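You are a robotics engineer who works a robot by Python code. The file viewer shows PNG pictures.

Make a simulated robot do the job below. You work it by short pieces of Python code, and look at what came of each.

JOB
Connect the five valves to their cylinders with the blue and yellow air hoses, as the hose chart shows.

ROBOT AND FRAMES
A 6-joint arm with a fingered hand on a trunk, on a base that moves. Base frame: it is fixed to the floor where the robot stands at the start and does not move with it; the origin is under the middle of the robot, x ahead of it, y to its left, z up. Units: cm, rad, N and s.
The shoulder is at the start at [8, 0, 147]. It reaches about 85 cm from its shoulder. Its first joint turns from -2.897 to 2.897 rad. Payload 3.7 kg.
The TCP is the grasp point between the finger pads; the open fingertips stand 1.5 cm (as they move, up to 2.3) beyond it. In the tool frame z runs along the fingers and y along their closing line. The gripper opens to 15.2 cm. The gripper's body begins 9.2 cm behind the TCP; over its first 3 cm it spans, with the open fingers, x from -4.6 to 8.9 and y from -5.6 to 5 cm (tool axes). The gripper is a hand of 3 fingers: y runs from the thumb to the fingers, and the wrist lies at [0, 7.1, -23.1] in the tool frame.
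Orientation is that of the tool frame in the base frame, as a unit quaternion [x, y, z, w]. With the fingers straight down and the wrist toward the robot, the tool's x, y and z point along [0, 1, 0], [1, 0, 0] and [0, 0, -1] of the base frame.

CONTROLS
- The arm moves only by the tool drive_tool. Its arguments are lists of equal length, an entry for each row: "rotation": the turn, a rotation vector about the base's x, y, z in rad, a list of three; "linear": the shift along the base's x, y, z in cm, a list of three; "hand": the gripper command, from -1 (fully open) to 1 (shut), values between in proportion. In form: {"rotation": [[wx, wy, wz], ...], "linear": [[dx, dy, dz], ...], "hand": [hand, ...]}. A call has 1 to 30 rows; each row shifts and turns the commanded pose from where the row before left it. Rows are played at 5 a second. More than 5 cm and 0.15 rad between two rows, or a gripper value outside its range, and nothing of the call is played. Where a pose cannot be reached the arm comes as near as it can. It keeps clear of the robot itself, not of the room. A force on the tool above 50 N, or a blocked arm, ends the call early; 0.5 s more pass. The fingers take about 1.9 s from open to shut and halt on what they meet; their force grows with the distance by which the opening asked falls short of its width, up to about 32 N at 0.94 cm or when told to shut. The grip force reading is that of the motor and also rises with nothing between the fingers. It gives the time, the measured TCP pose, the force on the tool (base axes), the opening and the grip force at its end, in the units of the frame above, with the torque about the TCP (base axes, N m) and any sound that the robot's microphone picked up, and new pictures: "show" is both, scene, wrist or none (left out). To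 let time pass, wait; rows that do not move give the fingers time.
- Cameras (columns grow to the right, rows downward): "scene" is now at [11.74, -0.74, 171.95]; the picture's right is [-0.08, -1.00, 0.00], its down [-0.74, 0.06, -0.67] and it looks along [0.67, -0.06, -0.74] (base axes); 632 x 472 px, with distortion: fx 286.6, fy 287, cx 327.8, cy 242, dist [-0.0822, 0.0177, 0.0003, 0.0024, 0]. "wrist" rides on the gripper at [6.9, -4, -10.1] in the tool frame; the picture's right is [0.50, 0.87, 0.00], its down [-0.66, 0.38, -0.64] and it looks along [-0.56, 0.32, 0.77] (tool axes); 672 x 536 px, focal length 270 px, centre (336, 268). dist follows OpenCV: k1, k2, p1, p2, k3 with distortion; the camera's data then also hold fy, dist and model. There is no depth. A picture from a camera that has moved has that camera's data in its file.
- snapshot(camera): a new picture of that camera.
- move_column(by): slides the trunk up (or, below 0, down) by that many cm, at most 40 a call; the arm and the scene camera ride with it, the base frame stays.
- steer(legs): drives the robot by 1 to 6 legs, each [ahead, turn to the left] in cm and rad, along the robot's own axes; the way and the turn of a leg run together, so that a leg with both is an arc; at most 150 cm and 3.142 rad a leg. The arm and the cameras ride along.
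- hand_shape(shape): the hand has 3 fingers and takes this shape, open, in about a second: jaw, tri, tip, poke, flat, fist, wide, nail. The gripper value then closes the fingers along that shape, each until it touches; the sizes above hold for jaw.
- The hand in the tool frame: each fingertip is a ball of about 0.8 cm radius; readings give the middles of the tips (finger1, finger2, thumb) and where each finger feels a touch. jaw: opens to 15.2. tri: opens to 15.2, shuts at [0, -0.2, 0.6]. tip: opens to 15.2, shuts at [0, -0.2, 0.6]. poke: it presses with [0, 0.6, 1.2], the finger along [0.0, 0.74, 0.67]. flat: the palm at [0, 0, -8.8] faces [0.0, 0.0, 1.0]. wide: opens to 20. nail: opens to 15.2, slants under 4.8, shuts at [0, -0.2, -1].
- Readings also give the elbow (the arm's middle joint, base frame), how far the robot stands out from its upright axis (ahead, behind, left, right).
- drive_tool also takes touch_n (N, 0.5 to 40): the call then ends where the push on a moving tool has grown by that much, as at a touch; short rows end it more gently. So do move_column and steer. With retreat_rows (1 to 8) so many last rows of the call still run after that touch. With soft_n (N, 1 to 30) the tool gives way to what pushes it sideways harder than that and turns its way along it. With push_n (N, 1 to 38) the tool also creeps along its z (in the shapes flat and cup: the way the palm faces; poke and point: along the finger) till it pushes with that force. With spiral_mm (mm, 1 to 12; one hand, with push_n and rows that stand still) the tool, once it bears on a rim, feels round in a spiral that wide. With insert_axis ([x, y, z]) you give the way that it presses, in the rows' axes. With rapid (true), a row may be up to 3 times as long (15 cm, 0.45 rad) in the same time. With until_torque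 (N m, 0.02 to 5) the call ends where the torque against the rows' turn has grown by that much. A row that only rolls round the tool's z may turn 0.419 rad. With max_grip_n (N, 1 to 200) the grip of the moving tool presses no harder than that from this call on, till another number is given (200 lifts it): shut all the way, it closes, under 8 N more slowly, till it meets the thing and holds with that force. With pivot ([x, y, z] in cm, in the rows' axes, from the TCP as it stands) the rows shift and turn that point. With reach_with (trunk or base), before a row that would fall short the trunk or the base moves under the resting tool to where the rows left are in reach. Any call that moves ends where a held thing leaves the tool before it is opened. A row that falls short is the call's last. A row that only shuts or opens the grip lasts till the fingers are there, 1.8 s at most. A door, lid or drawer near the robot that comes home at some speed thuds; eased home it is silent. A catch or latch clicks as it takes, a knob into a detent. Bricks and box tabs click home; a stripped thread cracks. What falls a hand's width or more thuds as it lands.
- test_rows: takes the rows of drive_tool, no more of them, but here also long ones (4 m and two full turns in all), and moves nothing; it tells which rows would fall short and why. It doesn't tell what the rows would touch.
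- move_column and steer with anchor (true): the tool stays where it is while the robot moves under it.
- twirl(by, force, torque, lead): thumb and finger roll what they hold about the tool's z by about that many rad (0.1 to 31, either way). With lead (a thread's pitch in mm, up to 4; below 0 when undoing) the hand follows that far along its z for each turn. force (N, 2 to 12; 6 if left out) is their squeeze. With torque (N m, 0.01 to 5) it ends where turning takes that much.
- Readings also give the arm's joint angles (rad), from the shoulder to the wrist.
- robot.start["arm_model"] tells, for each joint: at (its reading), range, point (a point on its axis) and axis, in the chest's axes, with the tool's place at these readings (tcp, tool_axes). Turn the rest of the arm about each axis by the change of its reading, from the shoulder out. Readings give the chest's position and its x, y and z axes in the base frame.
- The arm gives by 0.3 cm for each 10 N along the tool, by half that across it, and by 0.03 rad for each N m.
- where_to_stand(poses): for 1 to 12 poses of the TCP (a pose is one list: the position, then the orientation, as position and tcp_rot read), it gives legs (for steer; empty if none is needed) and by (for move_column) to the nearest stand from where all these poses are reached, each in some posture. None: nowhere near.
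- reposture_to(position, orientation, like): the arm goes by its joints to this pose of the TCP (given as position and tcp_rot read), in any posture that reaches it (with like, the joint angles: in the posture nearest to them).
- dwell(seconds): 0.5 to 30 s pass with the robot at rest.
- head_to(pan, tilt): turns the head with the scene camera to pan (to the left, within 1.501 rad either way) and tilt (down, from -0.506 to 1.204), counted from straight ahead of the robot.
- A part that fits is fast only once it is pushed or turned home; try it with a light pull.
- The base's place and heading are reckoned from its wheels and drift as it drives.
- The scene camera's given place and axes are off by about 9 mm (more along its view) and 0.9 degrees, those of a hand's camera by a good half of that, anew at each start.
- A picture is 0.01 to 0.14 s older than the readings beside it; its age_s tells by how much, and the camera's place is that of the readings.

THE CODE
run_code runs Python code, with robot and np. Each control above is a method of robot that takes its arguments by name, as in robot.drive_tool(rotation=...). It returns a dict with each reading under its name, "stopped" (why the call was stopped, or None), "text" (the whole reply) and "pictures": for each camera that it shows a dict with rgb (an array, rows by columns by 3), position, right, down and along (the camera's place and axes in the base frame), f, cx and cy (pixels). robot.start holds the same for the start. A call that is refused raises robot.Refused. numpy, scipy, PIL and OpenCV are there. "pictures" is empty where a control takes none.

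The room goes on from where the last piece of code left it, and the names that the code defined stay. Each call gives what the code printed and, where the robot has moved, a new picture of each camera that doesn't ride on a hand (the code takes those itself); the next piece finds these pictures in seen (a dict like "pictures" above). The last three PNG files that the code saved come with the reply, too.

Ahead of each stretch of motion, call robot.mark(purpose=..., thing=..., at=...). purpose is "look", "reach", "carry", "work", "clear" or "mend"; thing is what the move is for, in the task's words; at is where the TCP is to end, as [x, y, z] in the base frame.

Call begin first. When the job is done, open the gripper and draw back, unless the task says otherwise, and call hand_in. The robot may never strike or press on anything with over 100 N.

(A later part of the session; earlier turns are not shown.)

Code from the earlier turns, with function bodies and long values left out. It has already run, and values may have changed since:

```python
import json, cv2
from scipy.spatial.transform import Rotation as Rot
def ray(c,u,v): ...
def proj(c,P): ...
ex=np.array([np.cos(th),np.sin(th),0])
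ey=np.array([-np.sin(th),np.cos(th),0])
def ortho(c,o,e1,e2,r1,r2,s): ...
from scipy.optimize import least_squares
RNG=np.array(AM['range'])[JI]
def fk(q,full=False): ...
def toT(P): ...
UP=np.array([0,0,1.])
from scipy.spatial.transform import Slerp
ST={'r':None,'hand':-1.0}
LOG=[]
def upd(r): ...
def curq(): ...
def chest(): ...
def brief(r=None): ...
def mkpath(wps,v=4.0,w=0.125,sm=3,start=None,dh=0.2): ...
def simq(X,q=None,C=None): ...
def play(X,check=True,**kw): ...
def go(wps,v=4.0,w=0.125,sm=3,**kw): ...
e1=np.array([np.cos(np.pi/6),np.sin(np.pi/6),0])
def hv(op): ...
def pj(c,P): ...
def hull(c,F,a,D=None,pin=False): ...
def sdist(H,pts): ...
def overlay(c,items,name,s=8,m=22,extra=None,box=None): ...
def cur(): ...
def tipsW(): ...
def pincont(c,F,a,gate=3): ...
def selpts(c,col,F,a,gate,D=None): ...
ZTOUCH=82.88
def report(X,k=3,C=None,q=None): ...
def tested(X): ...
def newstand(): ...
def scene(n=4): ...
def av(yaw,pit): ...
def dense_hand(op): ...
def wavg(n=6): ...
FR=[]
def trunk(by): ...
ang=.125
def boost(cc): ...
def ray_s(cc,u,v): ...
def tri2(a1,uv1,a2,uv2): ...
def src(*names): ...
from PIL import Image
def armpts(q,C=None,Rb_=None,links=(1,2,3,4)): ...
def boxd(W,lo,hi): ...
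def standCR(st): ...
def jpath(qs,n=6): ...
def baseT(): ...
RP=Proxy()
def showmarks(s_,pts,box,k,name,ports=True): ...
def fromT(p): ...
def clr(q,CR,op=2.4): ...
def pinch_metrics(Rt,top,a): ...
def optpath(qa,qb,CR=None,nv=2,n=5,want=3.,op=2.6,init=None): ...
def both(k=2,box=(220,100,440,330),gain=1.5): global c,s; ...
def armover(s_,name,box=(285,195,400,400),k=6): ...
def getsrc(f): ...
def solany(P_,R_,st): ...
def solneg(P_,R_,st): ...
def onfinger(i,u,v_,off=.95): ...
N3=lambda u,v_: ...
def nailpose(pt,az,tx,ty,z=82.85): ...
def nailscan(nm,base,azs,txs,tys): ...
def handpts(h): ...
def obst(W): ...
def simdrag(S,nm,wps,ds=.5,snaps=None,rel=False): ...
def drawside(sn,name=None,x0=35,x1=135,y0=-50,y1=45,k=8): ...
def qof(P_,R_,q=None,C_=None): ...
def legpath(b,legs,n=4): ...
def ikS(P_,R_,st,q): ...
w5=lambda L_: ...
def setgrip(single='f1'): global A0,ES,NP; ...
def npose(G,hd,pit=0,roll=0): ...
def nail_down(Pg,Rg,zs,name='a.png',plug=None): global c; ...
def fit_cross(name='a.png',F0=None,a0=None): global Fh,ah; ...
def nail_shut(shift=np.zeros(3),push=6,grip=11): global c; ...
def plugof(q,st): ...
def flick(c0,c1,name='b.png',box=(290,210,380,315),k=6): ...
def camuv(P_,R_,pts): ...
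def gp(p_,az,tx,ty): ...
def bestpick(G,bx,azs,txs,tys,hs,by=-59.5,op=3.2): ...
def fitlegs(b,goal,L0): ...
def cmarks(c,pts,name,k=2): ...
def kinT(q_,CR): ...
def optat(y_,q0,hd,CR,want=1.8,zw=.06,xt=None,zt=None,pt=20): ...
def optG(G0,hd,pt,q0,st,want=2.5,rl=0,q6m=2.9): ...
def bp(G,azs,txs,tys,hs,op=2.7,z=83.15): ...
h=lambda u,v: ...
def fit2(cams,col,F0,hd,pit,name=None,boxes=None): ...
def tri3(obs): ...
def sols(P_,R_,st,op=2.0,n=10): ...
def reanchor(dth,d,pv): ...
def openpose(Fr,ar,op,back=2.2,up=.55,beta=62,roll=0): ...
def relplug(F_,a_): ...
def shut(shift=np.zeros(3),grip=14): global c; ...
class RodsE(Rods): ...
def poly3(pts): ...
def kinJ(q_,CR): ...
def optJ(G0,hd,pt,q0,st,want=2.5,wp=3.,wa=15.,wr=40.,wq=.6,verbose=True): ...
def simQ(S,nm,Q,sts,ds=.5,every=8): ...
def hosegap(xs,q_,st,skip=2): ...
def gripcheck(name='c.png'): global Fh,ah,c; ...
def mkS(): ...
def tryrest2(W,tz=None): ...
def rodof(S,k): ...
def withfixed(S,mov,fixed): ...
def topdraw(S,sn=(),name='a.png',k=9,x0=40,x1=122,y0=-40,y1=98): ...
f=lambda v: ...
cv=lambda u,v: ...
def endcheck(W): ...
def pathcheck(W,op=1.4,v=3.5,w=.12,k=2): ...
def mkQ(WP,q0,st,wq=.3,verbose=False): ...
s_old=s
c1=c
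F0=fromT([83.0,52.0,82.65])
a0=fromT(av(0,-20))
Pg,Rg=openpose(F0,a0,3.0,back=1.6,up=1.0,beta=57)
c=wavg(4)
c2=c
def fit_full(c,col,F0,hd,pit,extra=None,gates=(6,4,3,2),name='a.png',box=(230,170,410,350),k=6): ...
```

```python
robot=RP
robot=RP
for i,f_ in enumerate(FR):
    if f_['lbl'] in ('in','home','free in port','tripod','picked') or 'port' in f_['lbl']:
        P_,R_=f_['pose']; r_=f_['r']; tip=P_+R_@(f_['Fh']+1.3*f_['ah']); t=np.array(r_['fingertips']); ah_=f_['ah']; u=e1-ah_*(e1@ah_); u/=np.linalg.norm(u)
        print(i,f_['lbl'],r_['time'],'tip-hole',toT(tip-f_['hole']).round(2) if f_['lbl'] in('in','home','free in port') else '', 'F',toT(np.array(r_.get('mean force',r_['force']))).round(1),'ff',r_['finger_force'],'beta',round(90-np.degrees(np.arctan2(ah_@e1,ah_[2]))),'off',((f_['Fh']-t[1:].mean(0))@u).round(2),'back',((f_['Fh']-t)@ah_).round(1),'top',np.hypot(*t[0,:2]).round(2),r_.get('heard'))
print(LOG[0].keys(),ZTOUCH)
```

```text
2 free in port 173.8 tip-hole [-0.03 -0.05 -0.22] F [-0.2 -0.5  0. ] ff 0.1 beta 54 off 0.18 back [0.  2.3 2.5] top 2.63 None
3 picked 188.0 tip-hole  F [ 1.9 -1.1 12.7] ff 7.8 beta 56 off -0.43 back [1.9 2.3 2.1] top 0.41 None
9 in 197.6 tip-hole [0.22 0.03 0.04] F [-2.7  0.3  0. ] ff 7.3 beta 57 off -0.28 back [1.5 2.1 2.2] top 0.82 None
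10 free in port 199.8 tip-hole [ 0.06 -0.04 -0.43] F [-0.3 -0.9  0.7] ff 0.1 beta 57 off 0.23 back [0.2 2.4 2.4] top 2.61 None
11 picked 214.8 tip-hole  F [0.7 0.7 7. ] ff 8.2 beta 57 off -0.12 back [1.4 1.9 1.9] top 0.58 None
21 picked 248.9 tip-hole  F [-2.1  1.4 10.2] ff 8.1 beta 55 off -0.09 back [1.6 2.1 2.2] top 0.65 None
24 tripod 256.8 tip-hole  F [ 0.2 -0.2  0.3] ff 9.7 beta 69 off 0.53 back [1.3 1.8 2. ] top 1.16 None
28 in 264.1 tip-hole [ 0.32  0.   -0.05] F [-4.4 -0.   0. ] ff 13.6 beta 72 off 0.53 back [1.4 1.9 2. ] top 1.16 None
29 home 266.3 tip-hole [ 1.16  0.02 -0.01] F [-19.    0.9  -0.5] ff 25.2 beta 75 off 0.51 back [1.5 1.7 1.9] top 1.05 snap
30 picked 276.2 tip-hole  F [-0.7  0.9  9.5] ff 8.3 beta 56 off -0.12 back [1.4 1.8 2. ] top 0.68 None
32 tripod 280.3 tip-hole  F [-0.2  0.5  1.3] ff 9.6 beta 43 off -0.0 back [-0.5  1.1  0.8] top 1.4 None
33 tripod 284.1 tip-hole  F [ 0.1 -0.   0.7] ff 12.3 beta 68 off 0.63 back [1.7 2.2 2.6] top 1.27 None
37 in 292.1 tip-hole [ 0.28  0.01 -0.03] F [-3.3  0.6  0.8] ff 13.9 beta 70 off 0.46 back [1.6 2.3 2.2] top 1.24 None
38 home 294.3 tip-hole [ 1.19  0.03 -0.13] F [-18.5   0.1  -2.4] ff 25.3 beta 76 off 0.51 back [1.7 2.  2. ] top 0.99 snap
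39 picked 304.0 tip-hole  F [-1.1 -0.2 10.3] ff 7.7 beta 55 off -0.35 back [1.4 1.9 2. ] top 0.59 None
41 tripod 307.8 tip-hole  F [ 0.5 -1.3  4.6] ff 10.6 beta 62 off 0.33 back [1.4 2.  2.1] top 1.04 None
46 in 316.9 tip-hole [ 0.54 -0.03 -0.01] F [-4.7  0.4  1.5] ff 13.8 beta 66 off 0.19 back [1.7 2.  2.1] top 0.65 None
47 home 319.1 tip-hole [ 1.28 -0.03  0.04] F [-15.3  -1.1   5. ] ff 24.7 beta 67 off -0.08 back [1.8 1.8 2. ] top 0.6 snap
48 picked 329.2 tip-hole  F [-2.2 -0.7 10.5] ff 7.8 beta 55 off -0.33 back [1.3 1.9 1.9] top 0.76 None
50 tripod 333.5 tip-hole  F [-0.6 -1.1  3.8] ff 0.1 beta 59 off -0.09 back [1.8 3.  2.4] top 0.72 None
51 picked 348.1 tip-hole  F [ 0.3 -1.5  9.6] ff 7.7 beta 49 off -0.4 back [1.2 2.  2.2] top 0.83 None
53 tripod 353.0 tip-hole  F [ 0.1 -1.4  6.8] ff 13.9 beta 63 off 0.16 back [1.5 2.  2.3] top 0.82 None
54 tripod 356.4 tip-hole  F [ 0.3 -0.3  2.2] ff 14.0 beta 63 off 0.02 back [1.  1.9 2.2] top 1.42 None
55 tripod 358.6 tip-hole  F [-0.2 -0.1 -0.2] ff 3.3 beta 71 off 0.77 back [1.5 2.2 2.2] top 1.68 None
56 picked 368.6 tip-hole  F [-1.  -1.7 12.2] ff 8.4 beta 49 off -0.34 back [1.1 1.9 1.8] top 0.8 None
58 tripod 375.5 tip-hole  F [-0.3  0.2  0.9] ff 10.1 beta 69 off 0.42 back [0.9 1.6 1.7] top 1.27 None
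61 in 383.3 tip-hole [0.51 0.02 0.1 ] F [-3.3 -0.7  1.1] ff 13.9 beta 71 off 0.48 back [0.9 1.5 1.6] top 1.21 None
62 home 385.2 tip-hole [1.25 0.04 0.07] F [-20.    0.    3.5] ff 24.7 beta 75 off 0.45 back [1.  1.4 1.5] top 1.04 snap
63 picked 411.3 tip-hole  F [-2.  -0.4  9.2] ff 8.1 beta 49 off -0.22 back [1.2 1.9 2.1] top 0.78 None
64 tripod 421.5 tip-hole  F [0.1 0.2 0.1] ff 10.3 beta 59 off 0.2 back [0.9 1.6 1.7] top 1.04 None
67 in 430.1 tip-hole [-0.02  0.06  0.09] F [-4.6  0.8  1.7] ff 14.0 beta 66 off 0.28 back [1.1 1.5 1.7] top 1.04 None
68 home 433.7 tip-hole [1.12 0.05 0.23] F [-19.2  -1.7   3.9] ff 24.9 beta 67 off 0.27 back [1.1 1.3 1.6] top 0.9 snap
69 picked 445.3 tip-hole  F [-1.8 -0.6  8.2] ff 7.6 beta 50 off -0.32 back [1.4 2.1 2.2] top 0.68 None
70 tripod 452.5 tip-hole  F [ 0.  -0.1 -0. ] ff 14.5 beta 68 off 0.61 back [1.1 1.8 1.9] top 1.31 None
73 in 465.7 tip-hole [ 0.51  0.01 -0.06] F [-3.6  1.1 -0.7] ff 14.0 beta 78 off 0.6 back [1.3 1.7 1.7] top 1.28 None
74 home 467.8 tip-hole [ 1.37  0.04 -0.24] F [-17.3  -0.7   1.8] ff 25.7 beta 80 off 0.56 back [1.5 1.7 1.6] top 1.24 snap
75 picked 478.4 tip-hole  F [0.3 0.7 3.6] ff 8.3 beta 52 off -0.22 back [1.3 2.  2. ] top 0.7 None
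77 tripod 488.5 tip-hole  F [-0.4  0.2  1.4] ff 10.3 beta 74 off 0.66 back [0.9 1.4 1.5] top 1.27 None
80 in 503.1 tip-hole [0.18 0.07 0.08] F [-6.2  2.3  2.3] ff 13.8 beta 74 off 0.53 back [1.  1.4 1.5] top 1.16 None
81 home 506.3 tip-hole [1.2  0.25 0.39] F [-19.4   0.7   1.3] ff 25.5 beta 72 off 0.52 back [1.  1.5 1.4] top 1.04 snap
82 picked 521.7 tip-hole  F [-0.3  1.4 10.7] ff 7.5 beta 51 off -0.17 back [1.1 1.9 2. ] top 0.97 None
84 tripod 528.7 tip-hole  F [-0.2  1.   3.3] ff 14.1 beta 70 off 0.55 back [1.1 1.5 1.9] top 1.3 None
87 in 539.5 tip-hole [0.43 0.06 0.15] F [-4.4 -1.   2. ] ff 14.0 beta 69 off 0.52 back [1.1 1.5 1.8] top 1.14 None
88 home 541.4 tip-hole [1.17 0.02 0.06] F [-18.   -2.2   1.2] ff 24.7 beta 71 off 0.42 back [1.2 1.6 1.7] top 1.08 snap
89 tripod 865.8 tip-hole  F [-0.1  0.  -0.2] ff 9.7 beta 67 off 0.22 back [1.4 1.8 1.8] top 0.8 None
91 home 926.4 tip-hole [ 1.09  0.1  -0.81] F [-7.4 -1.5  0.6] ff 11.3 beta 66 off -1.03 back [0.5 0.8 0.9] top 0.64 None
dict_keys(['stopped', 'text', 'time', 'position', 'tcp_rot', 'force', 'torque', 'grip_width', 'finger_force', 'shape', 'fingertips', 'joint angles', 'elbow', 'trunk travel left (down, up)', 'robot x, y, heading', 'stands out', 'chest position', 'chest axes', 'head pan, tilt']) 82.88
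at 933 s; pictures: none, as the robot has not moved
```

```python
robot=RP
def plane(cam,z,x0,x1,y0,y1,sc): return ortho(cam,fromT([x1,y1,z]),-ey,-ex,(0,y1-y0),(0,x1-x0),sc).copy()
ims=[]
for z in (82.25,83.0,83.7):
    A=plane(s_old,z,72,90,38,60,24).astype(float); B=plane(boost(c2),z,72,90,38,60,24).astype(float)
    ya=np.clip(((A[...,0]+A[...,1])/2-A[...,2]-45)/70,0,1); yb=np.clip(((B[...,0]+B[...,1])/2-B[...,2]-55)/50,0,1)
    ba=np.clip((A[...,2]-A[...,0]+30)/70,0,1); bb=np.clip((B[...,2]-B[...,0]-20)/40,0,1)*(B[...,2]>B[...,1]+10)
    im=np.stack([np.maximum(ya,ba),np.maximum(yb,bb),np.maximum(yb,bb)],-1)*255; im=im.astype(np.uint8).copy(); cv2.putText(im,str(z),(10,30),0,1,(255,255,255),2); ims.append(im)
Image.fromarray(np.hstack(ims)).save('a.png')
Image.fromarray(boost(c2)['rgb']).resize((1344,1072),Image.LANCZOS).save('b.png')
```

```text
at 933 s; pictures: a.png, b.png
```

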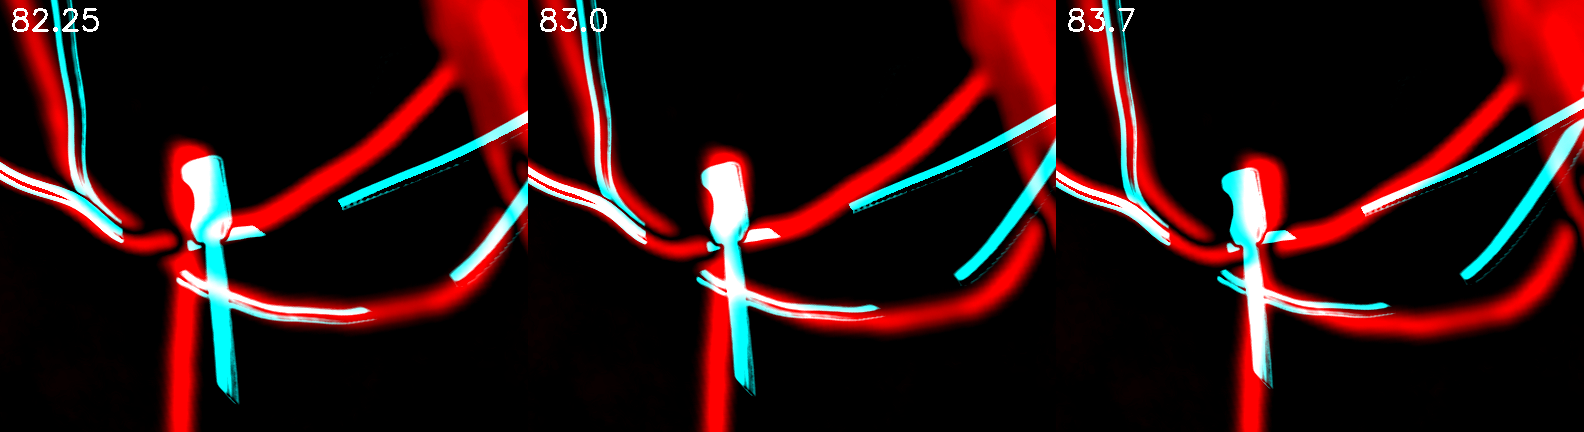

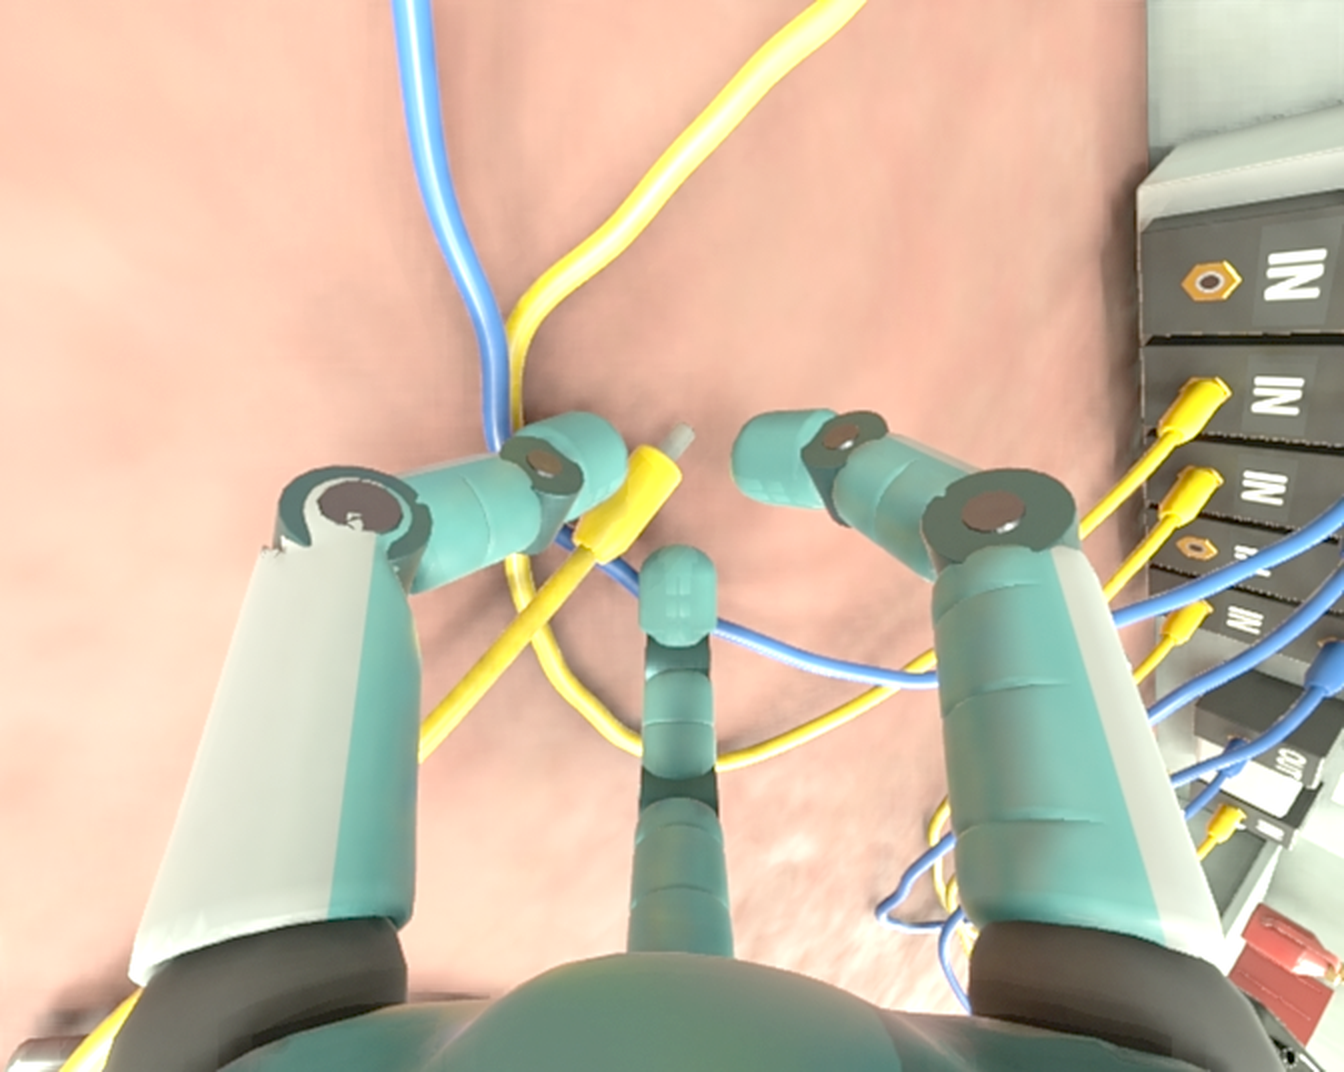

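```python
robot=RP
Ft=np.array([57.3,50.3,36.5])
def scanV(Ft,stands,hs=range(-90,181,30),pit=-88,beta=62,op=3.0):
    for st_ in stands:
        o=[]
        for h_ in hs:
            Pg,Rg=openpose(fromT(Ft),fromT(av(h_,pit)),op,back=2.2,up=1.0,beta=beta); ss=sols(Pg,Rg,st_,op)
            if ss: o.append((h_,ss[0][0],ss[0][1]))
        print(st_); [print('   ',x) for x in o]
scanV(Ft,[(25,21.6,2.3,z) for z in (80,90,98)]+[(35,21.6,2.3,88)])
print(ST['r']['stands out'], RNG)
```

```text
(25, 21.6, 2.3, 80)
    (-90, [-0.64, -0.1, 2.28, 0.14, -1.2, -2.81], 18.9)
    (-60, [-0.45, 0.06, 2.11, 0.71, -1.43, 2.91], 16.3)
    (-30, [-0.42, 0.26, 1.82, 1.0, -1.74, 2.55], 15.9)
(25, 21.6, 2.3, 90)
    (-90, [-0.64, -0.19, 1.97, 0.18, -0.8, -2.89], 19.1)
    (-60, [-0.45, -0.02, 1.8, 0.78, -1.15, 2.64], 16.0)
    (-30, [-0.42, 0.2, 1.52, 0.98, -1.54, 2.25], 16.0)
    (0, [-0.49, 0.44, 1.16, 0.98, -1.85, 1.89], 13.6)
(25, 21.6, 2.3, 98)
    (-90, [-0.64, -0.17, 1.65, 0.27, -0.51, -3.0], 19.3)
    (-60, [-0.45, -0.0, 1.48, 0.92, -0.95, 2.38], 16.0)
    (-30, [-0.42, 0.24, 1.16, 1.01, -1.36, 1.98], 14.7)
    (0, [-0.49, 0.55, 0.64, 0.92, -1.61, 1.56], 6.7)
    (180, [-1.23, 0.22, 1.19, -0.91, -1.83, -0.72], 20.3)
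(35, 21.6, 2.3, 88)
    (-60, [-0.67, -0.26, 2.1, 0.62, -1.06, 2.88], 12.5)
    (-30, [-0.58, -0.04, 1.9, 0.93, -1.49, 2.45], 11.5)
    (0, [-0.63, 0.17, 1.64, 1.03, -1.84, 2.16], 9.3)
[42.1, 26.8, 38.7, 30.4] [[-2.86  2.86]
 [-1.15  2.16]
 [ 0.03  2.57]
 [-2.86  2.86]
 [-2.01  0.96]
 [-3.    3.  ]]
at 933 s; pictures: none, as the robot has not moved
```

```python
robot=RP
scanV(Ft,[(20,21.6,2.3,z) for z in (88,92)],hs=range(-90,1,15),beta=64)
hoseV=np.c_[np.full(24,57.5),np.full(24,50.5),np.linspace(82,35,24)]
def allclr(q_,st_,op=3.0,hose=hoseV):
    CR=standCR(st_); o=clr(q_,CR,op); P_,Rt=fk(q_); hp=dense_hand(op); Wh=toT(CR[0]+(P_+hp[:,:3]@Rt.T)@CR[1].T)
    ht=(boxd(Wh,(61,-33.3,74),(130.5,95.5,81.9))-hp[:,3]).min(); A=toT(np.vstack(list(armpts(q_,*CR).values())))
    return round(o['arm-table'],1),round(ht,1),(np.linalg.norm(Wh[:,None]-hose[None],axis=2)-hp[:,3:4]).min().round(1),np.linalg.norm(A[:,None]-hose[None],axis=2).min().round(1)
Pg,Rg=openpose(fromT(Ft),fromT(av(-50,-88)),3.0,back=2.2,up=1.0,beta=64)
for G in ((44,36,93),(42,40,93),(45,32,93)):
    st_=(20,21.6,2.3,132); ss=sols(fromT(np.array(G,float)),Rg,st_); print(G,ss)
    if ss: print([allclr(np.array(ss[0][0]),(20,21.6,2.3,z)) for z in range(132,90,-8)])
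print(dense_hand(3.)[-4:])
```

```text
(20, 21.6, 2.3, 88)
    (-90, [-0.55, -0.05, 1.93, 0.24, -0.94, -2.98], 18.8)
    (-75, [-0.45, 0.02, 1.85, 0.55, -1.07, 2.93], 16.9)
    (-60, [-0.4, 0.12, 1.73, 0.76, -1.24, 2.65], 15.6)
    (-45, [-0.37, 0.22, 1.59, 0.89, -1.42, 2.43], 15.4)
    (-30, [-0.38, 0.34, 1.42, 0.96, -1.58, 2.23], 15.4)
    (-15, [-0.4, 0.45, 1.23, 0.97, -1.73, 2.04], 15.5)
    (0, [-0.45, 0.57, 1.02, 0.94, -1.86, 1.84], 15.4)
(20, 21.6, 2.3, 92)
    (-75, [-0.45, 0.01, 1.71, 0.61, -0.94, 2.83], 16.7)
    (-60, [-0.4, 0.11, 1.59, 0.8, -1.13, 2.53], 15.6)
    (-45, [-0.37, 0.22, 1.44, 0.91, -1.32, 2.31], 15.4)
    (-30, [-0.38, 0.34, 1.27, 0.96, -1.5, 2.11], 15.5)
    (-15, [-0.4, 0.47, 1.06, 0.96, -1.64, 1.91], 15.1)
    (0, [-0.45, 0.61, 0.8, 0.91, -1.75, 1.68], 12.2)
(44, 36, 93) [([0.02, -0.17, 2.47, 1.06, -1.91, 2.67], 25.6)]
[(np.float64(25.5), np.float64(16.8), np.float64(19.8), np.float64(32.3)), (np.float64(18.7), np.float64(10.8), np.float64(16.0), np.float64(27.0)), (np.float64(12.9), np.float64(4.8), np.float64(14.1), np.float64(22.8)), (np.float64(9.6), np.float64(3.9), np.float64(14.1), np.float64(20.3)), (np.float64(8.9), np.float64(5.6), np.float64(14.1), np.float64(20.1)), (np.float64(10.8), np.float64(8.0), np.float64(14.1), np.float64(20.1))]
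(42, 40, 93) [([-0.21, -0.22, 2.51, 0.93, -1.77, 2.76], 26.6)]
[(np.float64(26.5), np.float64(18.5), np.float64(19.3), np.float64(30.3)), (np.float64(19.9), np.float64(11.8), np.float64(15.1), np.float64(24.7)), (np.float64(14.6), np.float64(6.7), np.float64(11.4), np.float64(20.2)), (np.float64(11.7), np.float64(6.1), np.float64(11.1), np.float64(17.7)), (np.float64(11.0), np.float64(7.5), np.float64(11.1), np.float64(17.5)), (np.float64(12.5), np.float64(10.2), np.float64(11.1), np.float64(17.5))]
(45, 32, 93) []
[[  0.    0.  -11.8   4.6]
 [  7.3  -4.2 -10.8   2. ]
 [  0.    2.6 -17.7   4.2]
 [  0.    7.1 -23.1   5.5]]
at 933 s; pictures: none, as the robot has not moved
```

```python
robot=RP
P,R=cur(); Rt_=openpose(fromT(Ft),fromT(av(-45,-68)),3.0,back=2.2,up=1.0,beta=64)[1]; Pt_=fromT([69,44,92.])
st=[*baseT(),chest()[0][2]]; ss=sols(Pt_,Rt_,st); print(ss); qt=np.array(ss[0][0])
print([allclr(qt,(20,21.6,2.3,z)) for z in range(132,90,-8)])
q1_=ikS(P+5*UP,R,st,curq())[0]
X=mkpath([(P+2.5*UP,R,None,1.5),(P+5*UP,R,None,2.5)]+[(P_,R_,hv(4.5)) for P_,R_ in jpath([q1_,qt])],v=3.6,w=.125)
report(X,2); tested(X)
robot.mark(purpose="mend",thing="the hanging end of the slipped yellow hose",at=Pg.tolist())
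r=play(X); brief()
r=upd(robot.steer(legs=[[-24.5,0]])); print(r['stopped']); newstand(); print(baseT())
s=scene(4); Image.fromarray(s['rgb']).resize((1264,944),Image.LANCZOS).save('b.png')
c=wavg(2); Image.fromarray(boost(c)['rgb']).resize((1008,804),Image.LANCZOS).save('a.png')
```

```text
[([-0.69, -0.07, 2.48, 0.42, -1.76, 2.81], 12.4)]
[(np.float64(27.8), np.float64(16.6), np.float64(15.2), np.float64(28.0)), (np.float64(21.3), np.float64(12.9), np.float64(11.9), np.float64(21.4)), (np.float64(15.8), np.float64(7.1), np.float64(5.9), np.float64(15.7)), (np.float64(12.8), np.float64(5.7), np.float64(4.5), np.float64(12.2)), (np.float64(12.3), np.float64(6.4), np.float64(4.5), np.float64(11.9)), (np.float64(13.2), np.float64(11.7), np.float64(4.5), np.float64(11.9))]
[[-0.88  0.03  1.97  0.18 -1.39  1.8   0.   81.77 51.92 85.36 21.16  1.38]
 [-0.88  0.05  2.01  0.18 -1.45  1.81  0.   81.77 51.92 86.81 21.16  2.83]
 [-0.87  0.08  2.11  0.19 -1.56  1.87  0.   81.39 51.41 89.63 21.3   5.58]
 [-0.84  0.06  2.19  0.23 -1.62  2.05  0.   79.62 49.43 90.19 22.38  6.  ]
 [-0.8   0.02  2.27  0.28 -1.66  2.26  0.   77.05 47.46 90.29 24.58  6.2 ]
 [-0.76 -0.01  2.35  0.34 -1.7   2.48  0.   74.13 45.85 90.73 24.87  6.88]
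 [-0.71 -0.05  2.44  0.39 -1.74  2.7   0.   70.98 44.59 91.56 25.7   8.05]
 [-0.69 -0.07  2.48  0.42 -1.76  2.81  0.   69.36 44.04 92.08 26.31  8.47]
 [-0.69 -0.07  2.48  0.42 -1.76  2.81  0.   69.36 44.04 92.08 26.31  8.47]]
t 936.4 stop None P [77.796, 27.194, 92.1] F [0.6, -0.1, -0.4] w 4.5 ff 0.0 q [-0.691, -0.056, 0.0, 2.473, 0.419, -1.772, 2.813] chest z 131.95
   fingertips [[2.58, 1.47, 0.68], [-2.6, 1.52, 0.56], [0.04, -3.13, 0.58]]
   joints allow a turn about the tool's z of [0.175, -0.524]
None
[19.83 20.48  2.04]
at 938 s; pictures: scene, b.png, a.png
```

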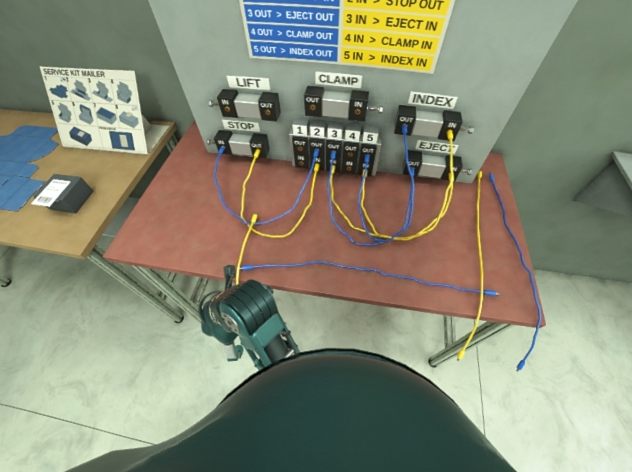

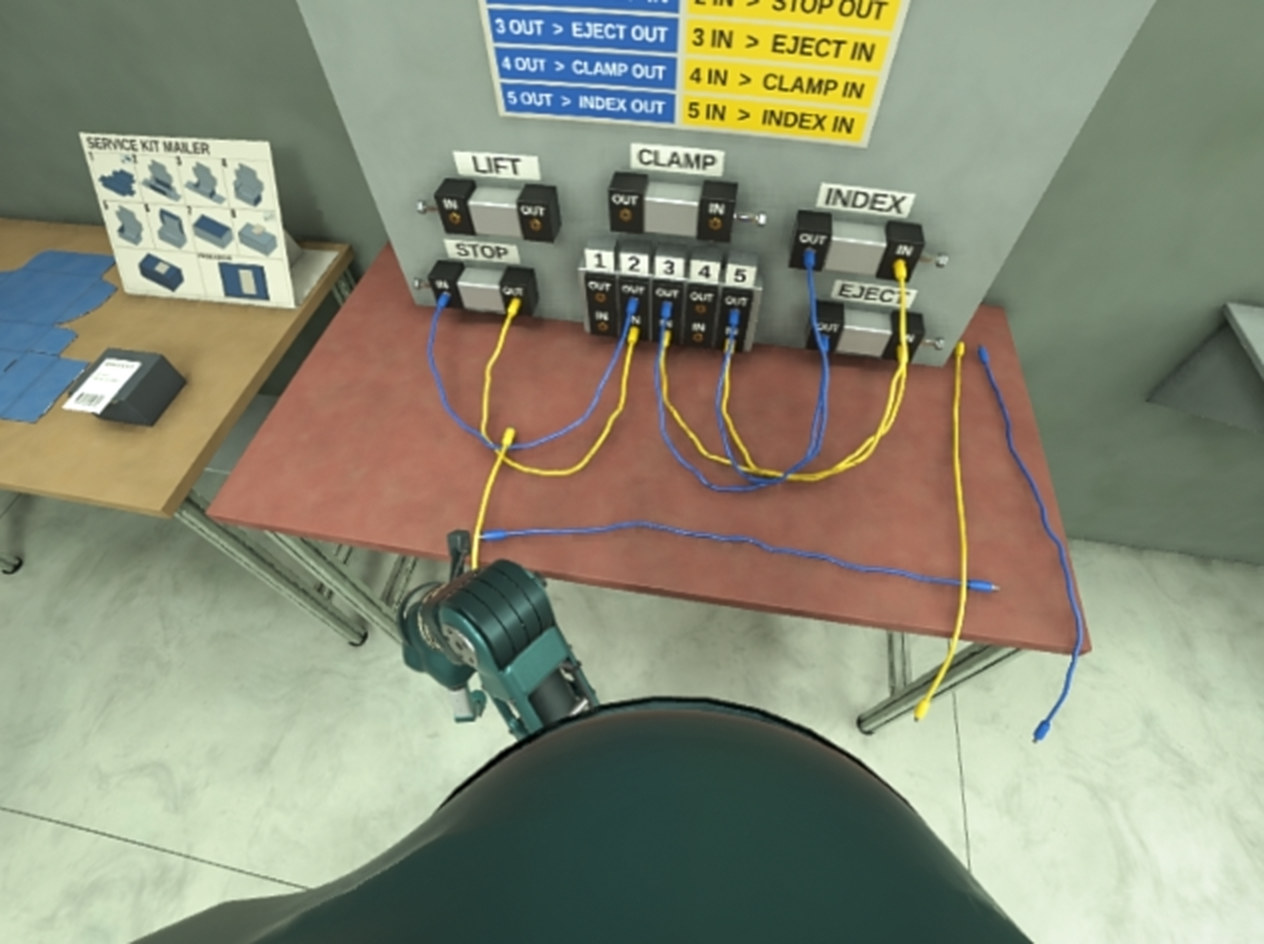

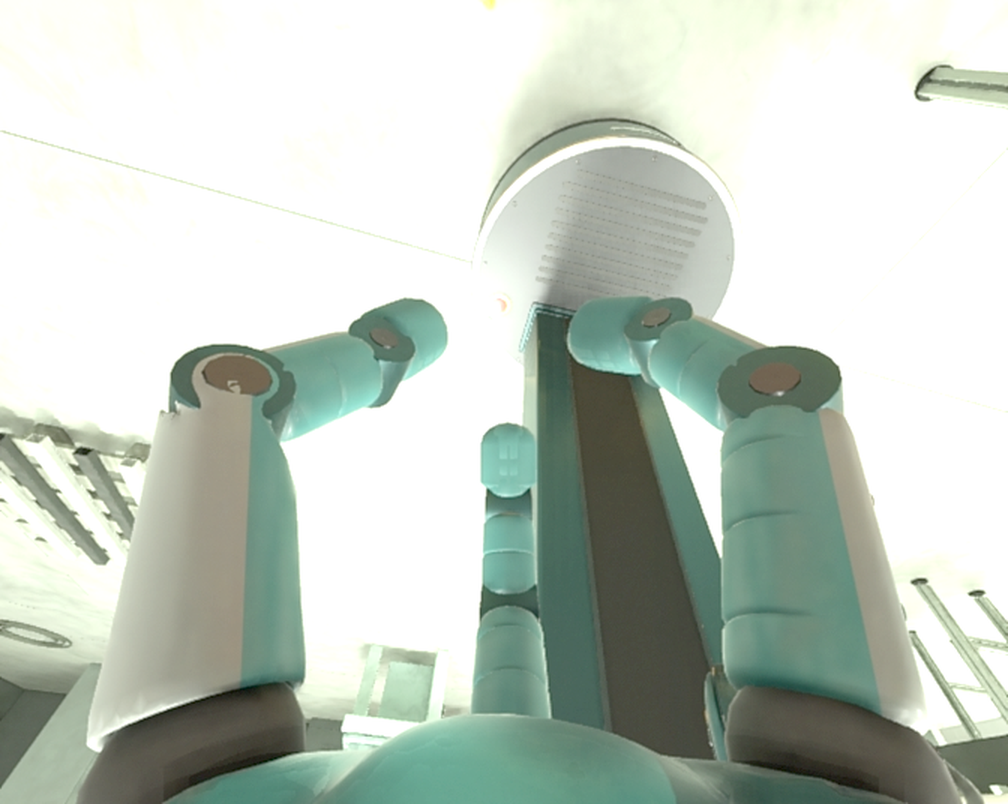

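```python
robot=RP
o=np.array(c['position']); d=ray(c,325.5,2); print([toT(o+d*(z-o[2])/d[2]).round(1).tolist() for z in (30,35,40)])
sA=s; st=[*baseT(),chest()[0][2]]; print([allclr(curq(),(*st[:3],z)) for z in range(132,90,-8)])
r=trunk(-40)
s=scene(4); sB=s; c=wavg(3); cB=c
showmarks(s,[Ft,(57.5,50.5,60),(57.5,50.5,75),(61.5,51,81.9)],(0,0,632,472),2,'b.png',ports=False); cmarks(c,[Ft,(57.5,50.5,45)],'a.png')
```

```text
[[54.5, 51.9, 30.0], [54.3, 51.4, 35.0], [54.1, 50.9, 40.0]]
[(np.float64(27.9), np.float64(16.6), np.float64(15.6), np.float64(28.4)), (np.float64(21.3), np.float64(12.8), np.float64(12.1), np.float64(21.9)), (np.float64(15.8), np.float64(7.1), np.float64(6.6), np.float64(16.3)), (np.float64(12.8), np.float64(5.7), np.float64(5.3), np.float64(12.8)), (np.float64(12.3), np.float64(6.3), np.float64(5.3), np.float64(12.4)), (np.float64(13.1), np.float64(11.6), np.float64(5.3), np.float64(12.4))]
t 943.4 stop None P [53.324, 31.92, 52.12] F [-0.3, -0.3, 0.2] w 4.5 ff 0.0 q [-0.696, -0.059, 0.0, 2.473, 0.415, -1.768, 2.812] chest z 92.01
   fingertips [[2.58, 1.47, 0.68], [-2.6, 1.52, 0.56], [0.04, -3.13, 0.58]]
at 943 s; pictures: scene, b.png, a.png
```

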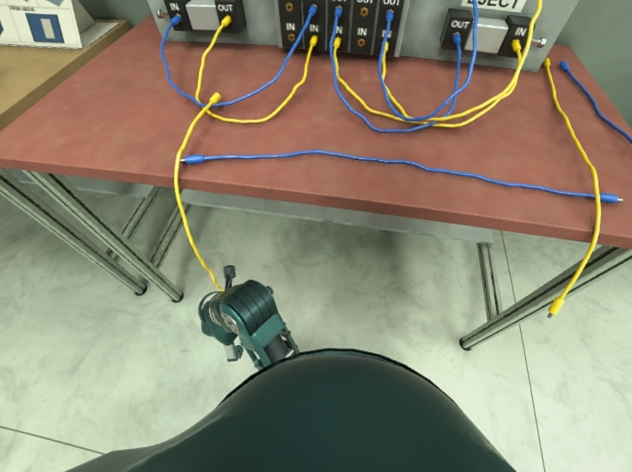

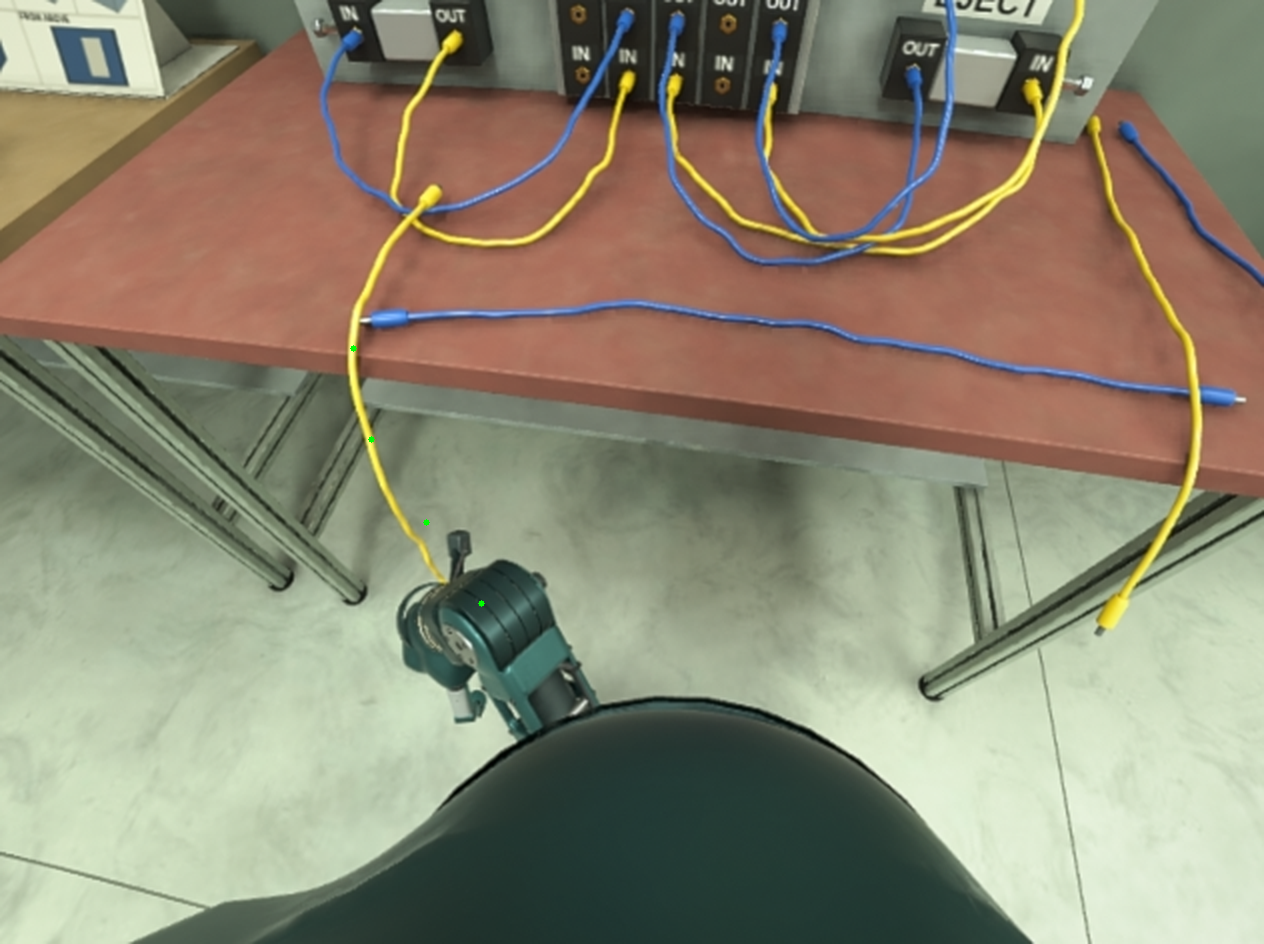

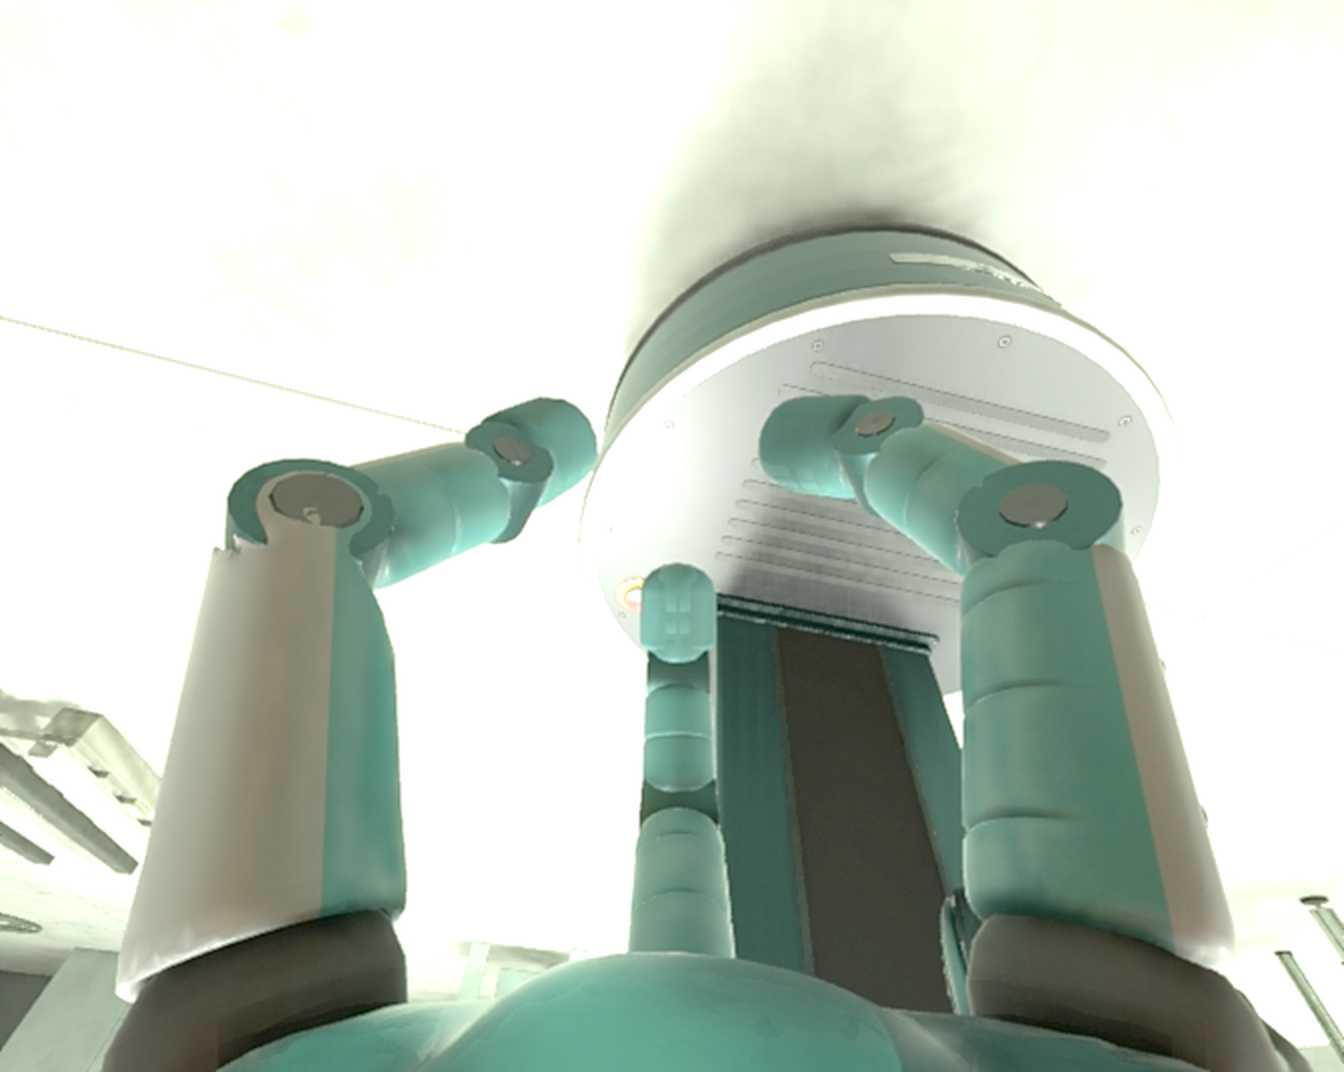

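```python
robot=RP
Ft=np.array([54.3,51.3,36.]); hoseV=np.c_[np.r_[57.5,56.5,55.8,np.linspace(55.4,54.3,21)],np.full(24,51.2),np.linspace(78,35,24)]
st=[*baseT(),chest()[0][2]]; HH=-45
Pg,Rg=openpose(fromT(Ft),fromT(av(HH,-87)),3.0,back=2.2,up=1.0,beta=64); print(sols(Pg,Rg,st))
P,R=cur(); sl=Slerp([0,1],Rot.from_matrix([R,Rg]))
X=mkpath([(fromT([51,41.5,44]),sl(.55).as_matrix(),hv(5)),(Pg+6.5*fromT(av(HH-10,0))+1*UP,Rg,hv(5))],v=3.,w=.11)
qs,es=simq(X); print(es.max(),[allclr(q_,st,5.,hoseV) for q_ in qs[::2]],qs[-1].round(2)); tested(X)
r=play(X); brief(); c=wavg(4); cC=c; s=scene(4); sC=s
showmarks(s,[Ft],(150,220,330,380),6,'b.png',ports=False); overlay(c,[(fromT(Ft),fromT(av(HH,-87)))],'a.png',2)
```

```text
[([-0.48, 0.17, 1.51, 0.87, -1.25, 2.37], 15.8)]
0.0007327932301188191 [(np.float64(13.0), np.float64(11.6), np.float64(4.8), np.float64(11.2)), (np.float64(11.3), np.float64(9.1), np.float64(5.5), np.float64(10.6)), (np.float64(11.4), np.float64(6.0), np.float64(4.4), np.float64(10.5)), (np.float64(11.4), np.float64(6.2), np.float64(3.2), np.float64(10.3)), (np.float64(14.1), np.float64(8.7), np.float64(3.9), np.float64(10.3))] [-0.29  0.2   1.49  0.91 -1.41  2.28]
t 945.6 stop None P [67.127, 31.314, 39.19] F [-0.4, -0.4, 0.4] w 4.97 ff 0.1 q [-0.291, 0.204, 0.0, 1.484, 0.915, -1.405, 2.265] chest z 92.01
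   fingertips [[2.85, 1.66, 0.62], [-2.82, 1.63, 0.56], [-0.01, -3.31, 0.58]]
   joints allow a turn about the tool's z of [0.524, -1.047]
at 946 s; pictures: scene, b.png, a.png
```

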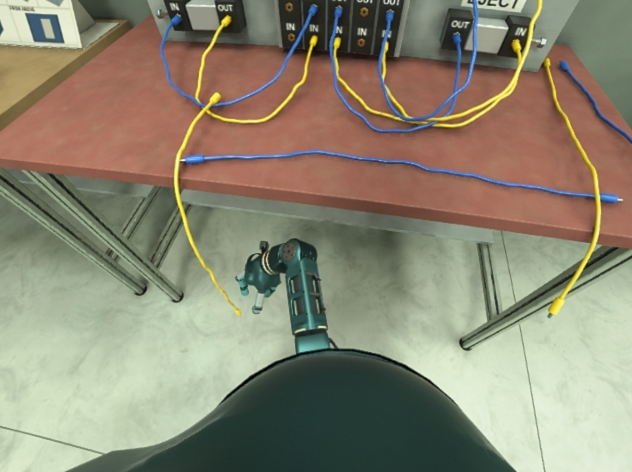

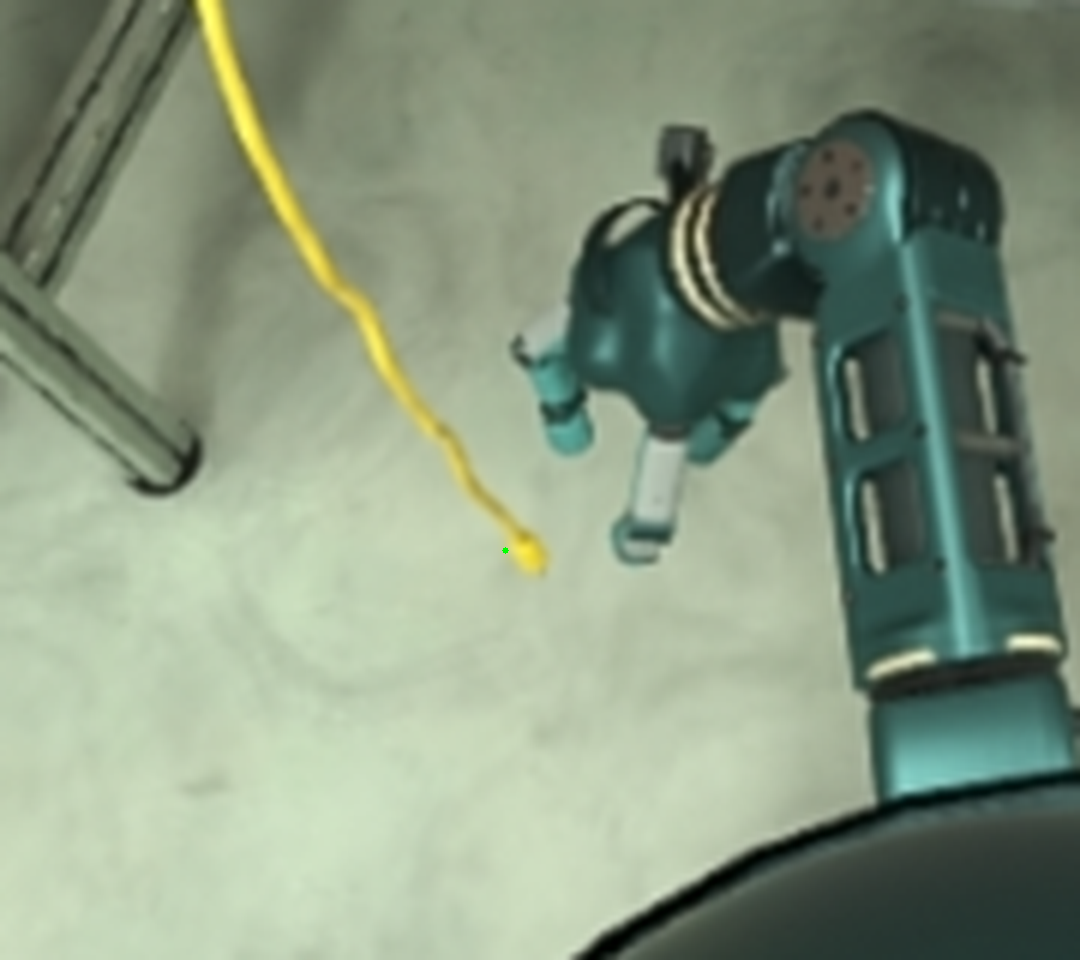

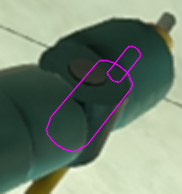

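```python
robot=RP
Image.fromarray(boost(c)['rgb']).crop((150,130,450,400)).resize((1200,1080),Image.LANCZOS).save('a.png')
Image.fromarray(s['rgb']).crop((220,290,260,330)).resize((800,800),Image.BICUBIC).save('b.png')
print(pj(c,fromT(Ft)))
```

```text
[[263.69 224.57]]
at 946 s; pictures: a.png, b.png
```

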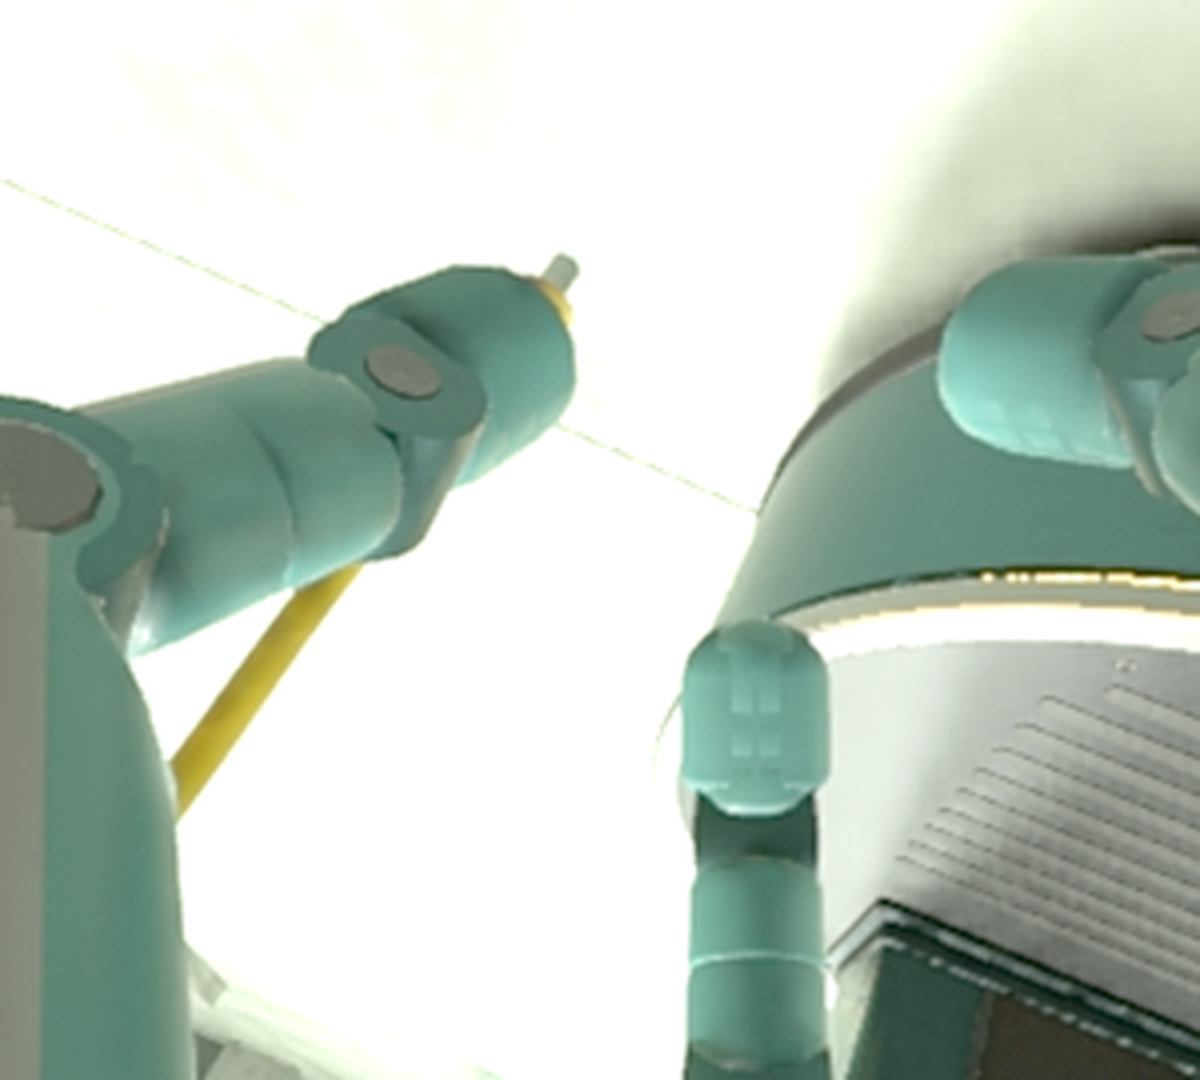

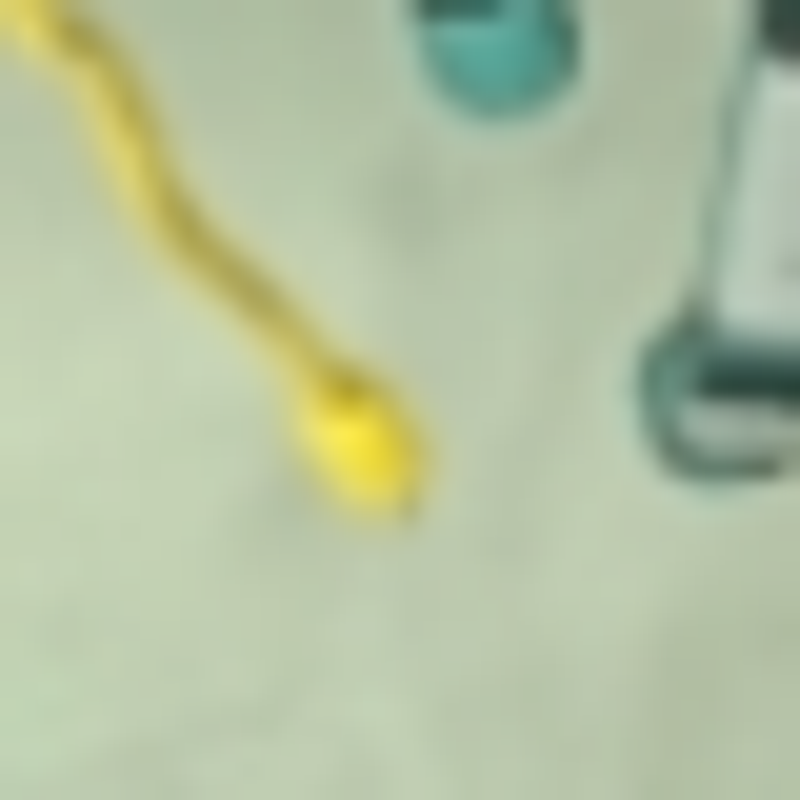

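```python
robot=RP
print(proj(s,tipsW()))
du=proj(s,tipsW())[2]-[244.5,292.3]; print(du)
for k in (0,1):
    d1=ray_s(s,239.5+k*du[0],314.8+k*du[1]); d2=ray(c,290.8,195.8); o1=np.array(s['position']); o2=np.array(c['position']); t=np.linalg.lstsq(np.c_[d1,-d2],o2-o1,rcond=None)[0]; print(toT(o2+t[1]*d2),np.linalg.norm(o1+t[0]*d1-o2-t[1]*d2))
tipT=toT(o2+t[1]*d2)
# direction: planes of both views through the hose just behind the plug
n1_=np.cross(d1,ray_s(s,232.3+du[0],304.7+du[1])); n2_=np.cross(d2,ray(c,150+330/4-.5,130+580/4-.5)); a_=np.cross(n1_,n2_); a_/=np.linalg.norm(a_); a_*=-np.sign(a_[2]); print(toT(a_),ang(toT(a_)))
print(toT(tipsW()))
```

```text
[[263.87 293.89]
 [253.52 307.99]
 [243.54 292.3 ]]
[-0.96  0.  ]
[54.5  50.95 32.81] 0.465220813012708
[54.43 50.97 32.75] 0.20465391619649873
[-0.01  0.01 -1.  ] [128.8 -89. ]
[[60.29 43.78 37.29]
 [55.11 44.96 39.27]
 [59.09 49.02 39.28]]
at 946 s; pictures: none, as the robot has not moved
```

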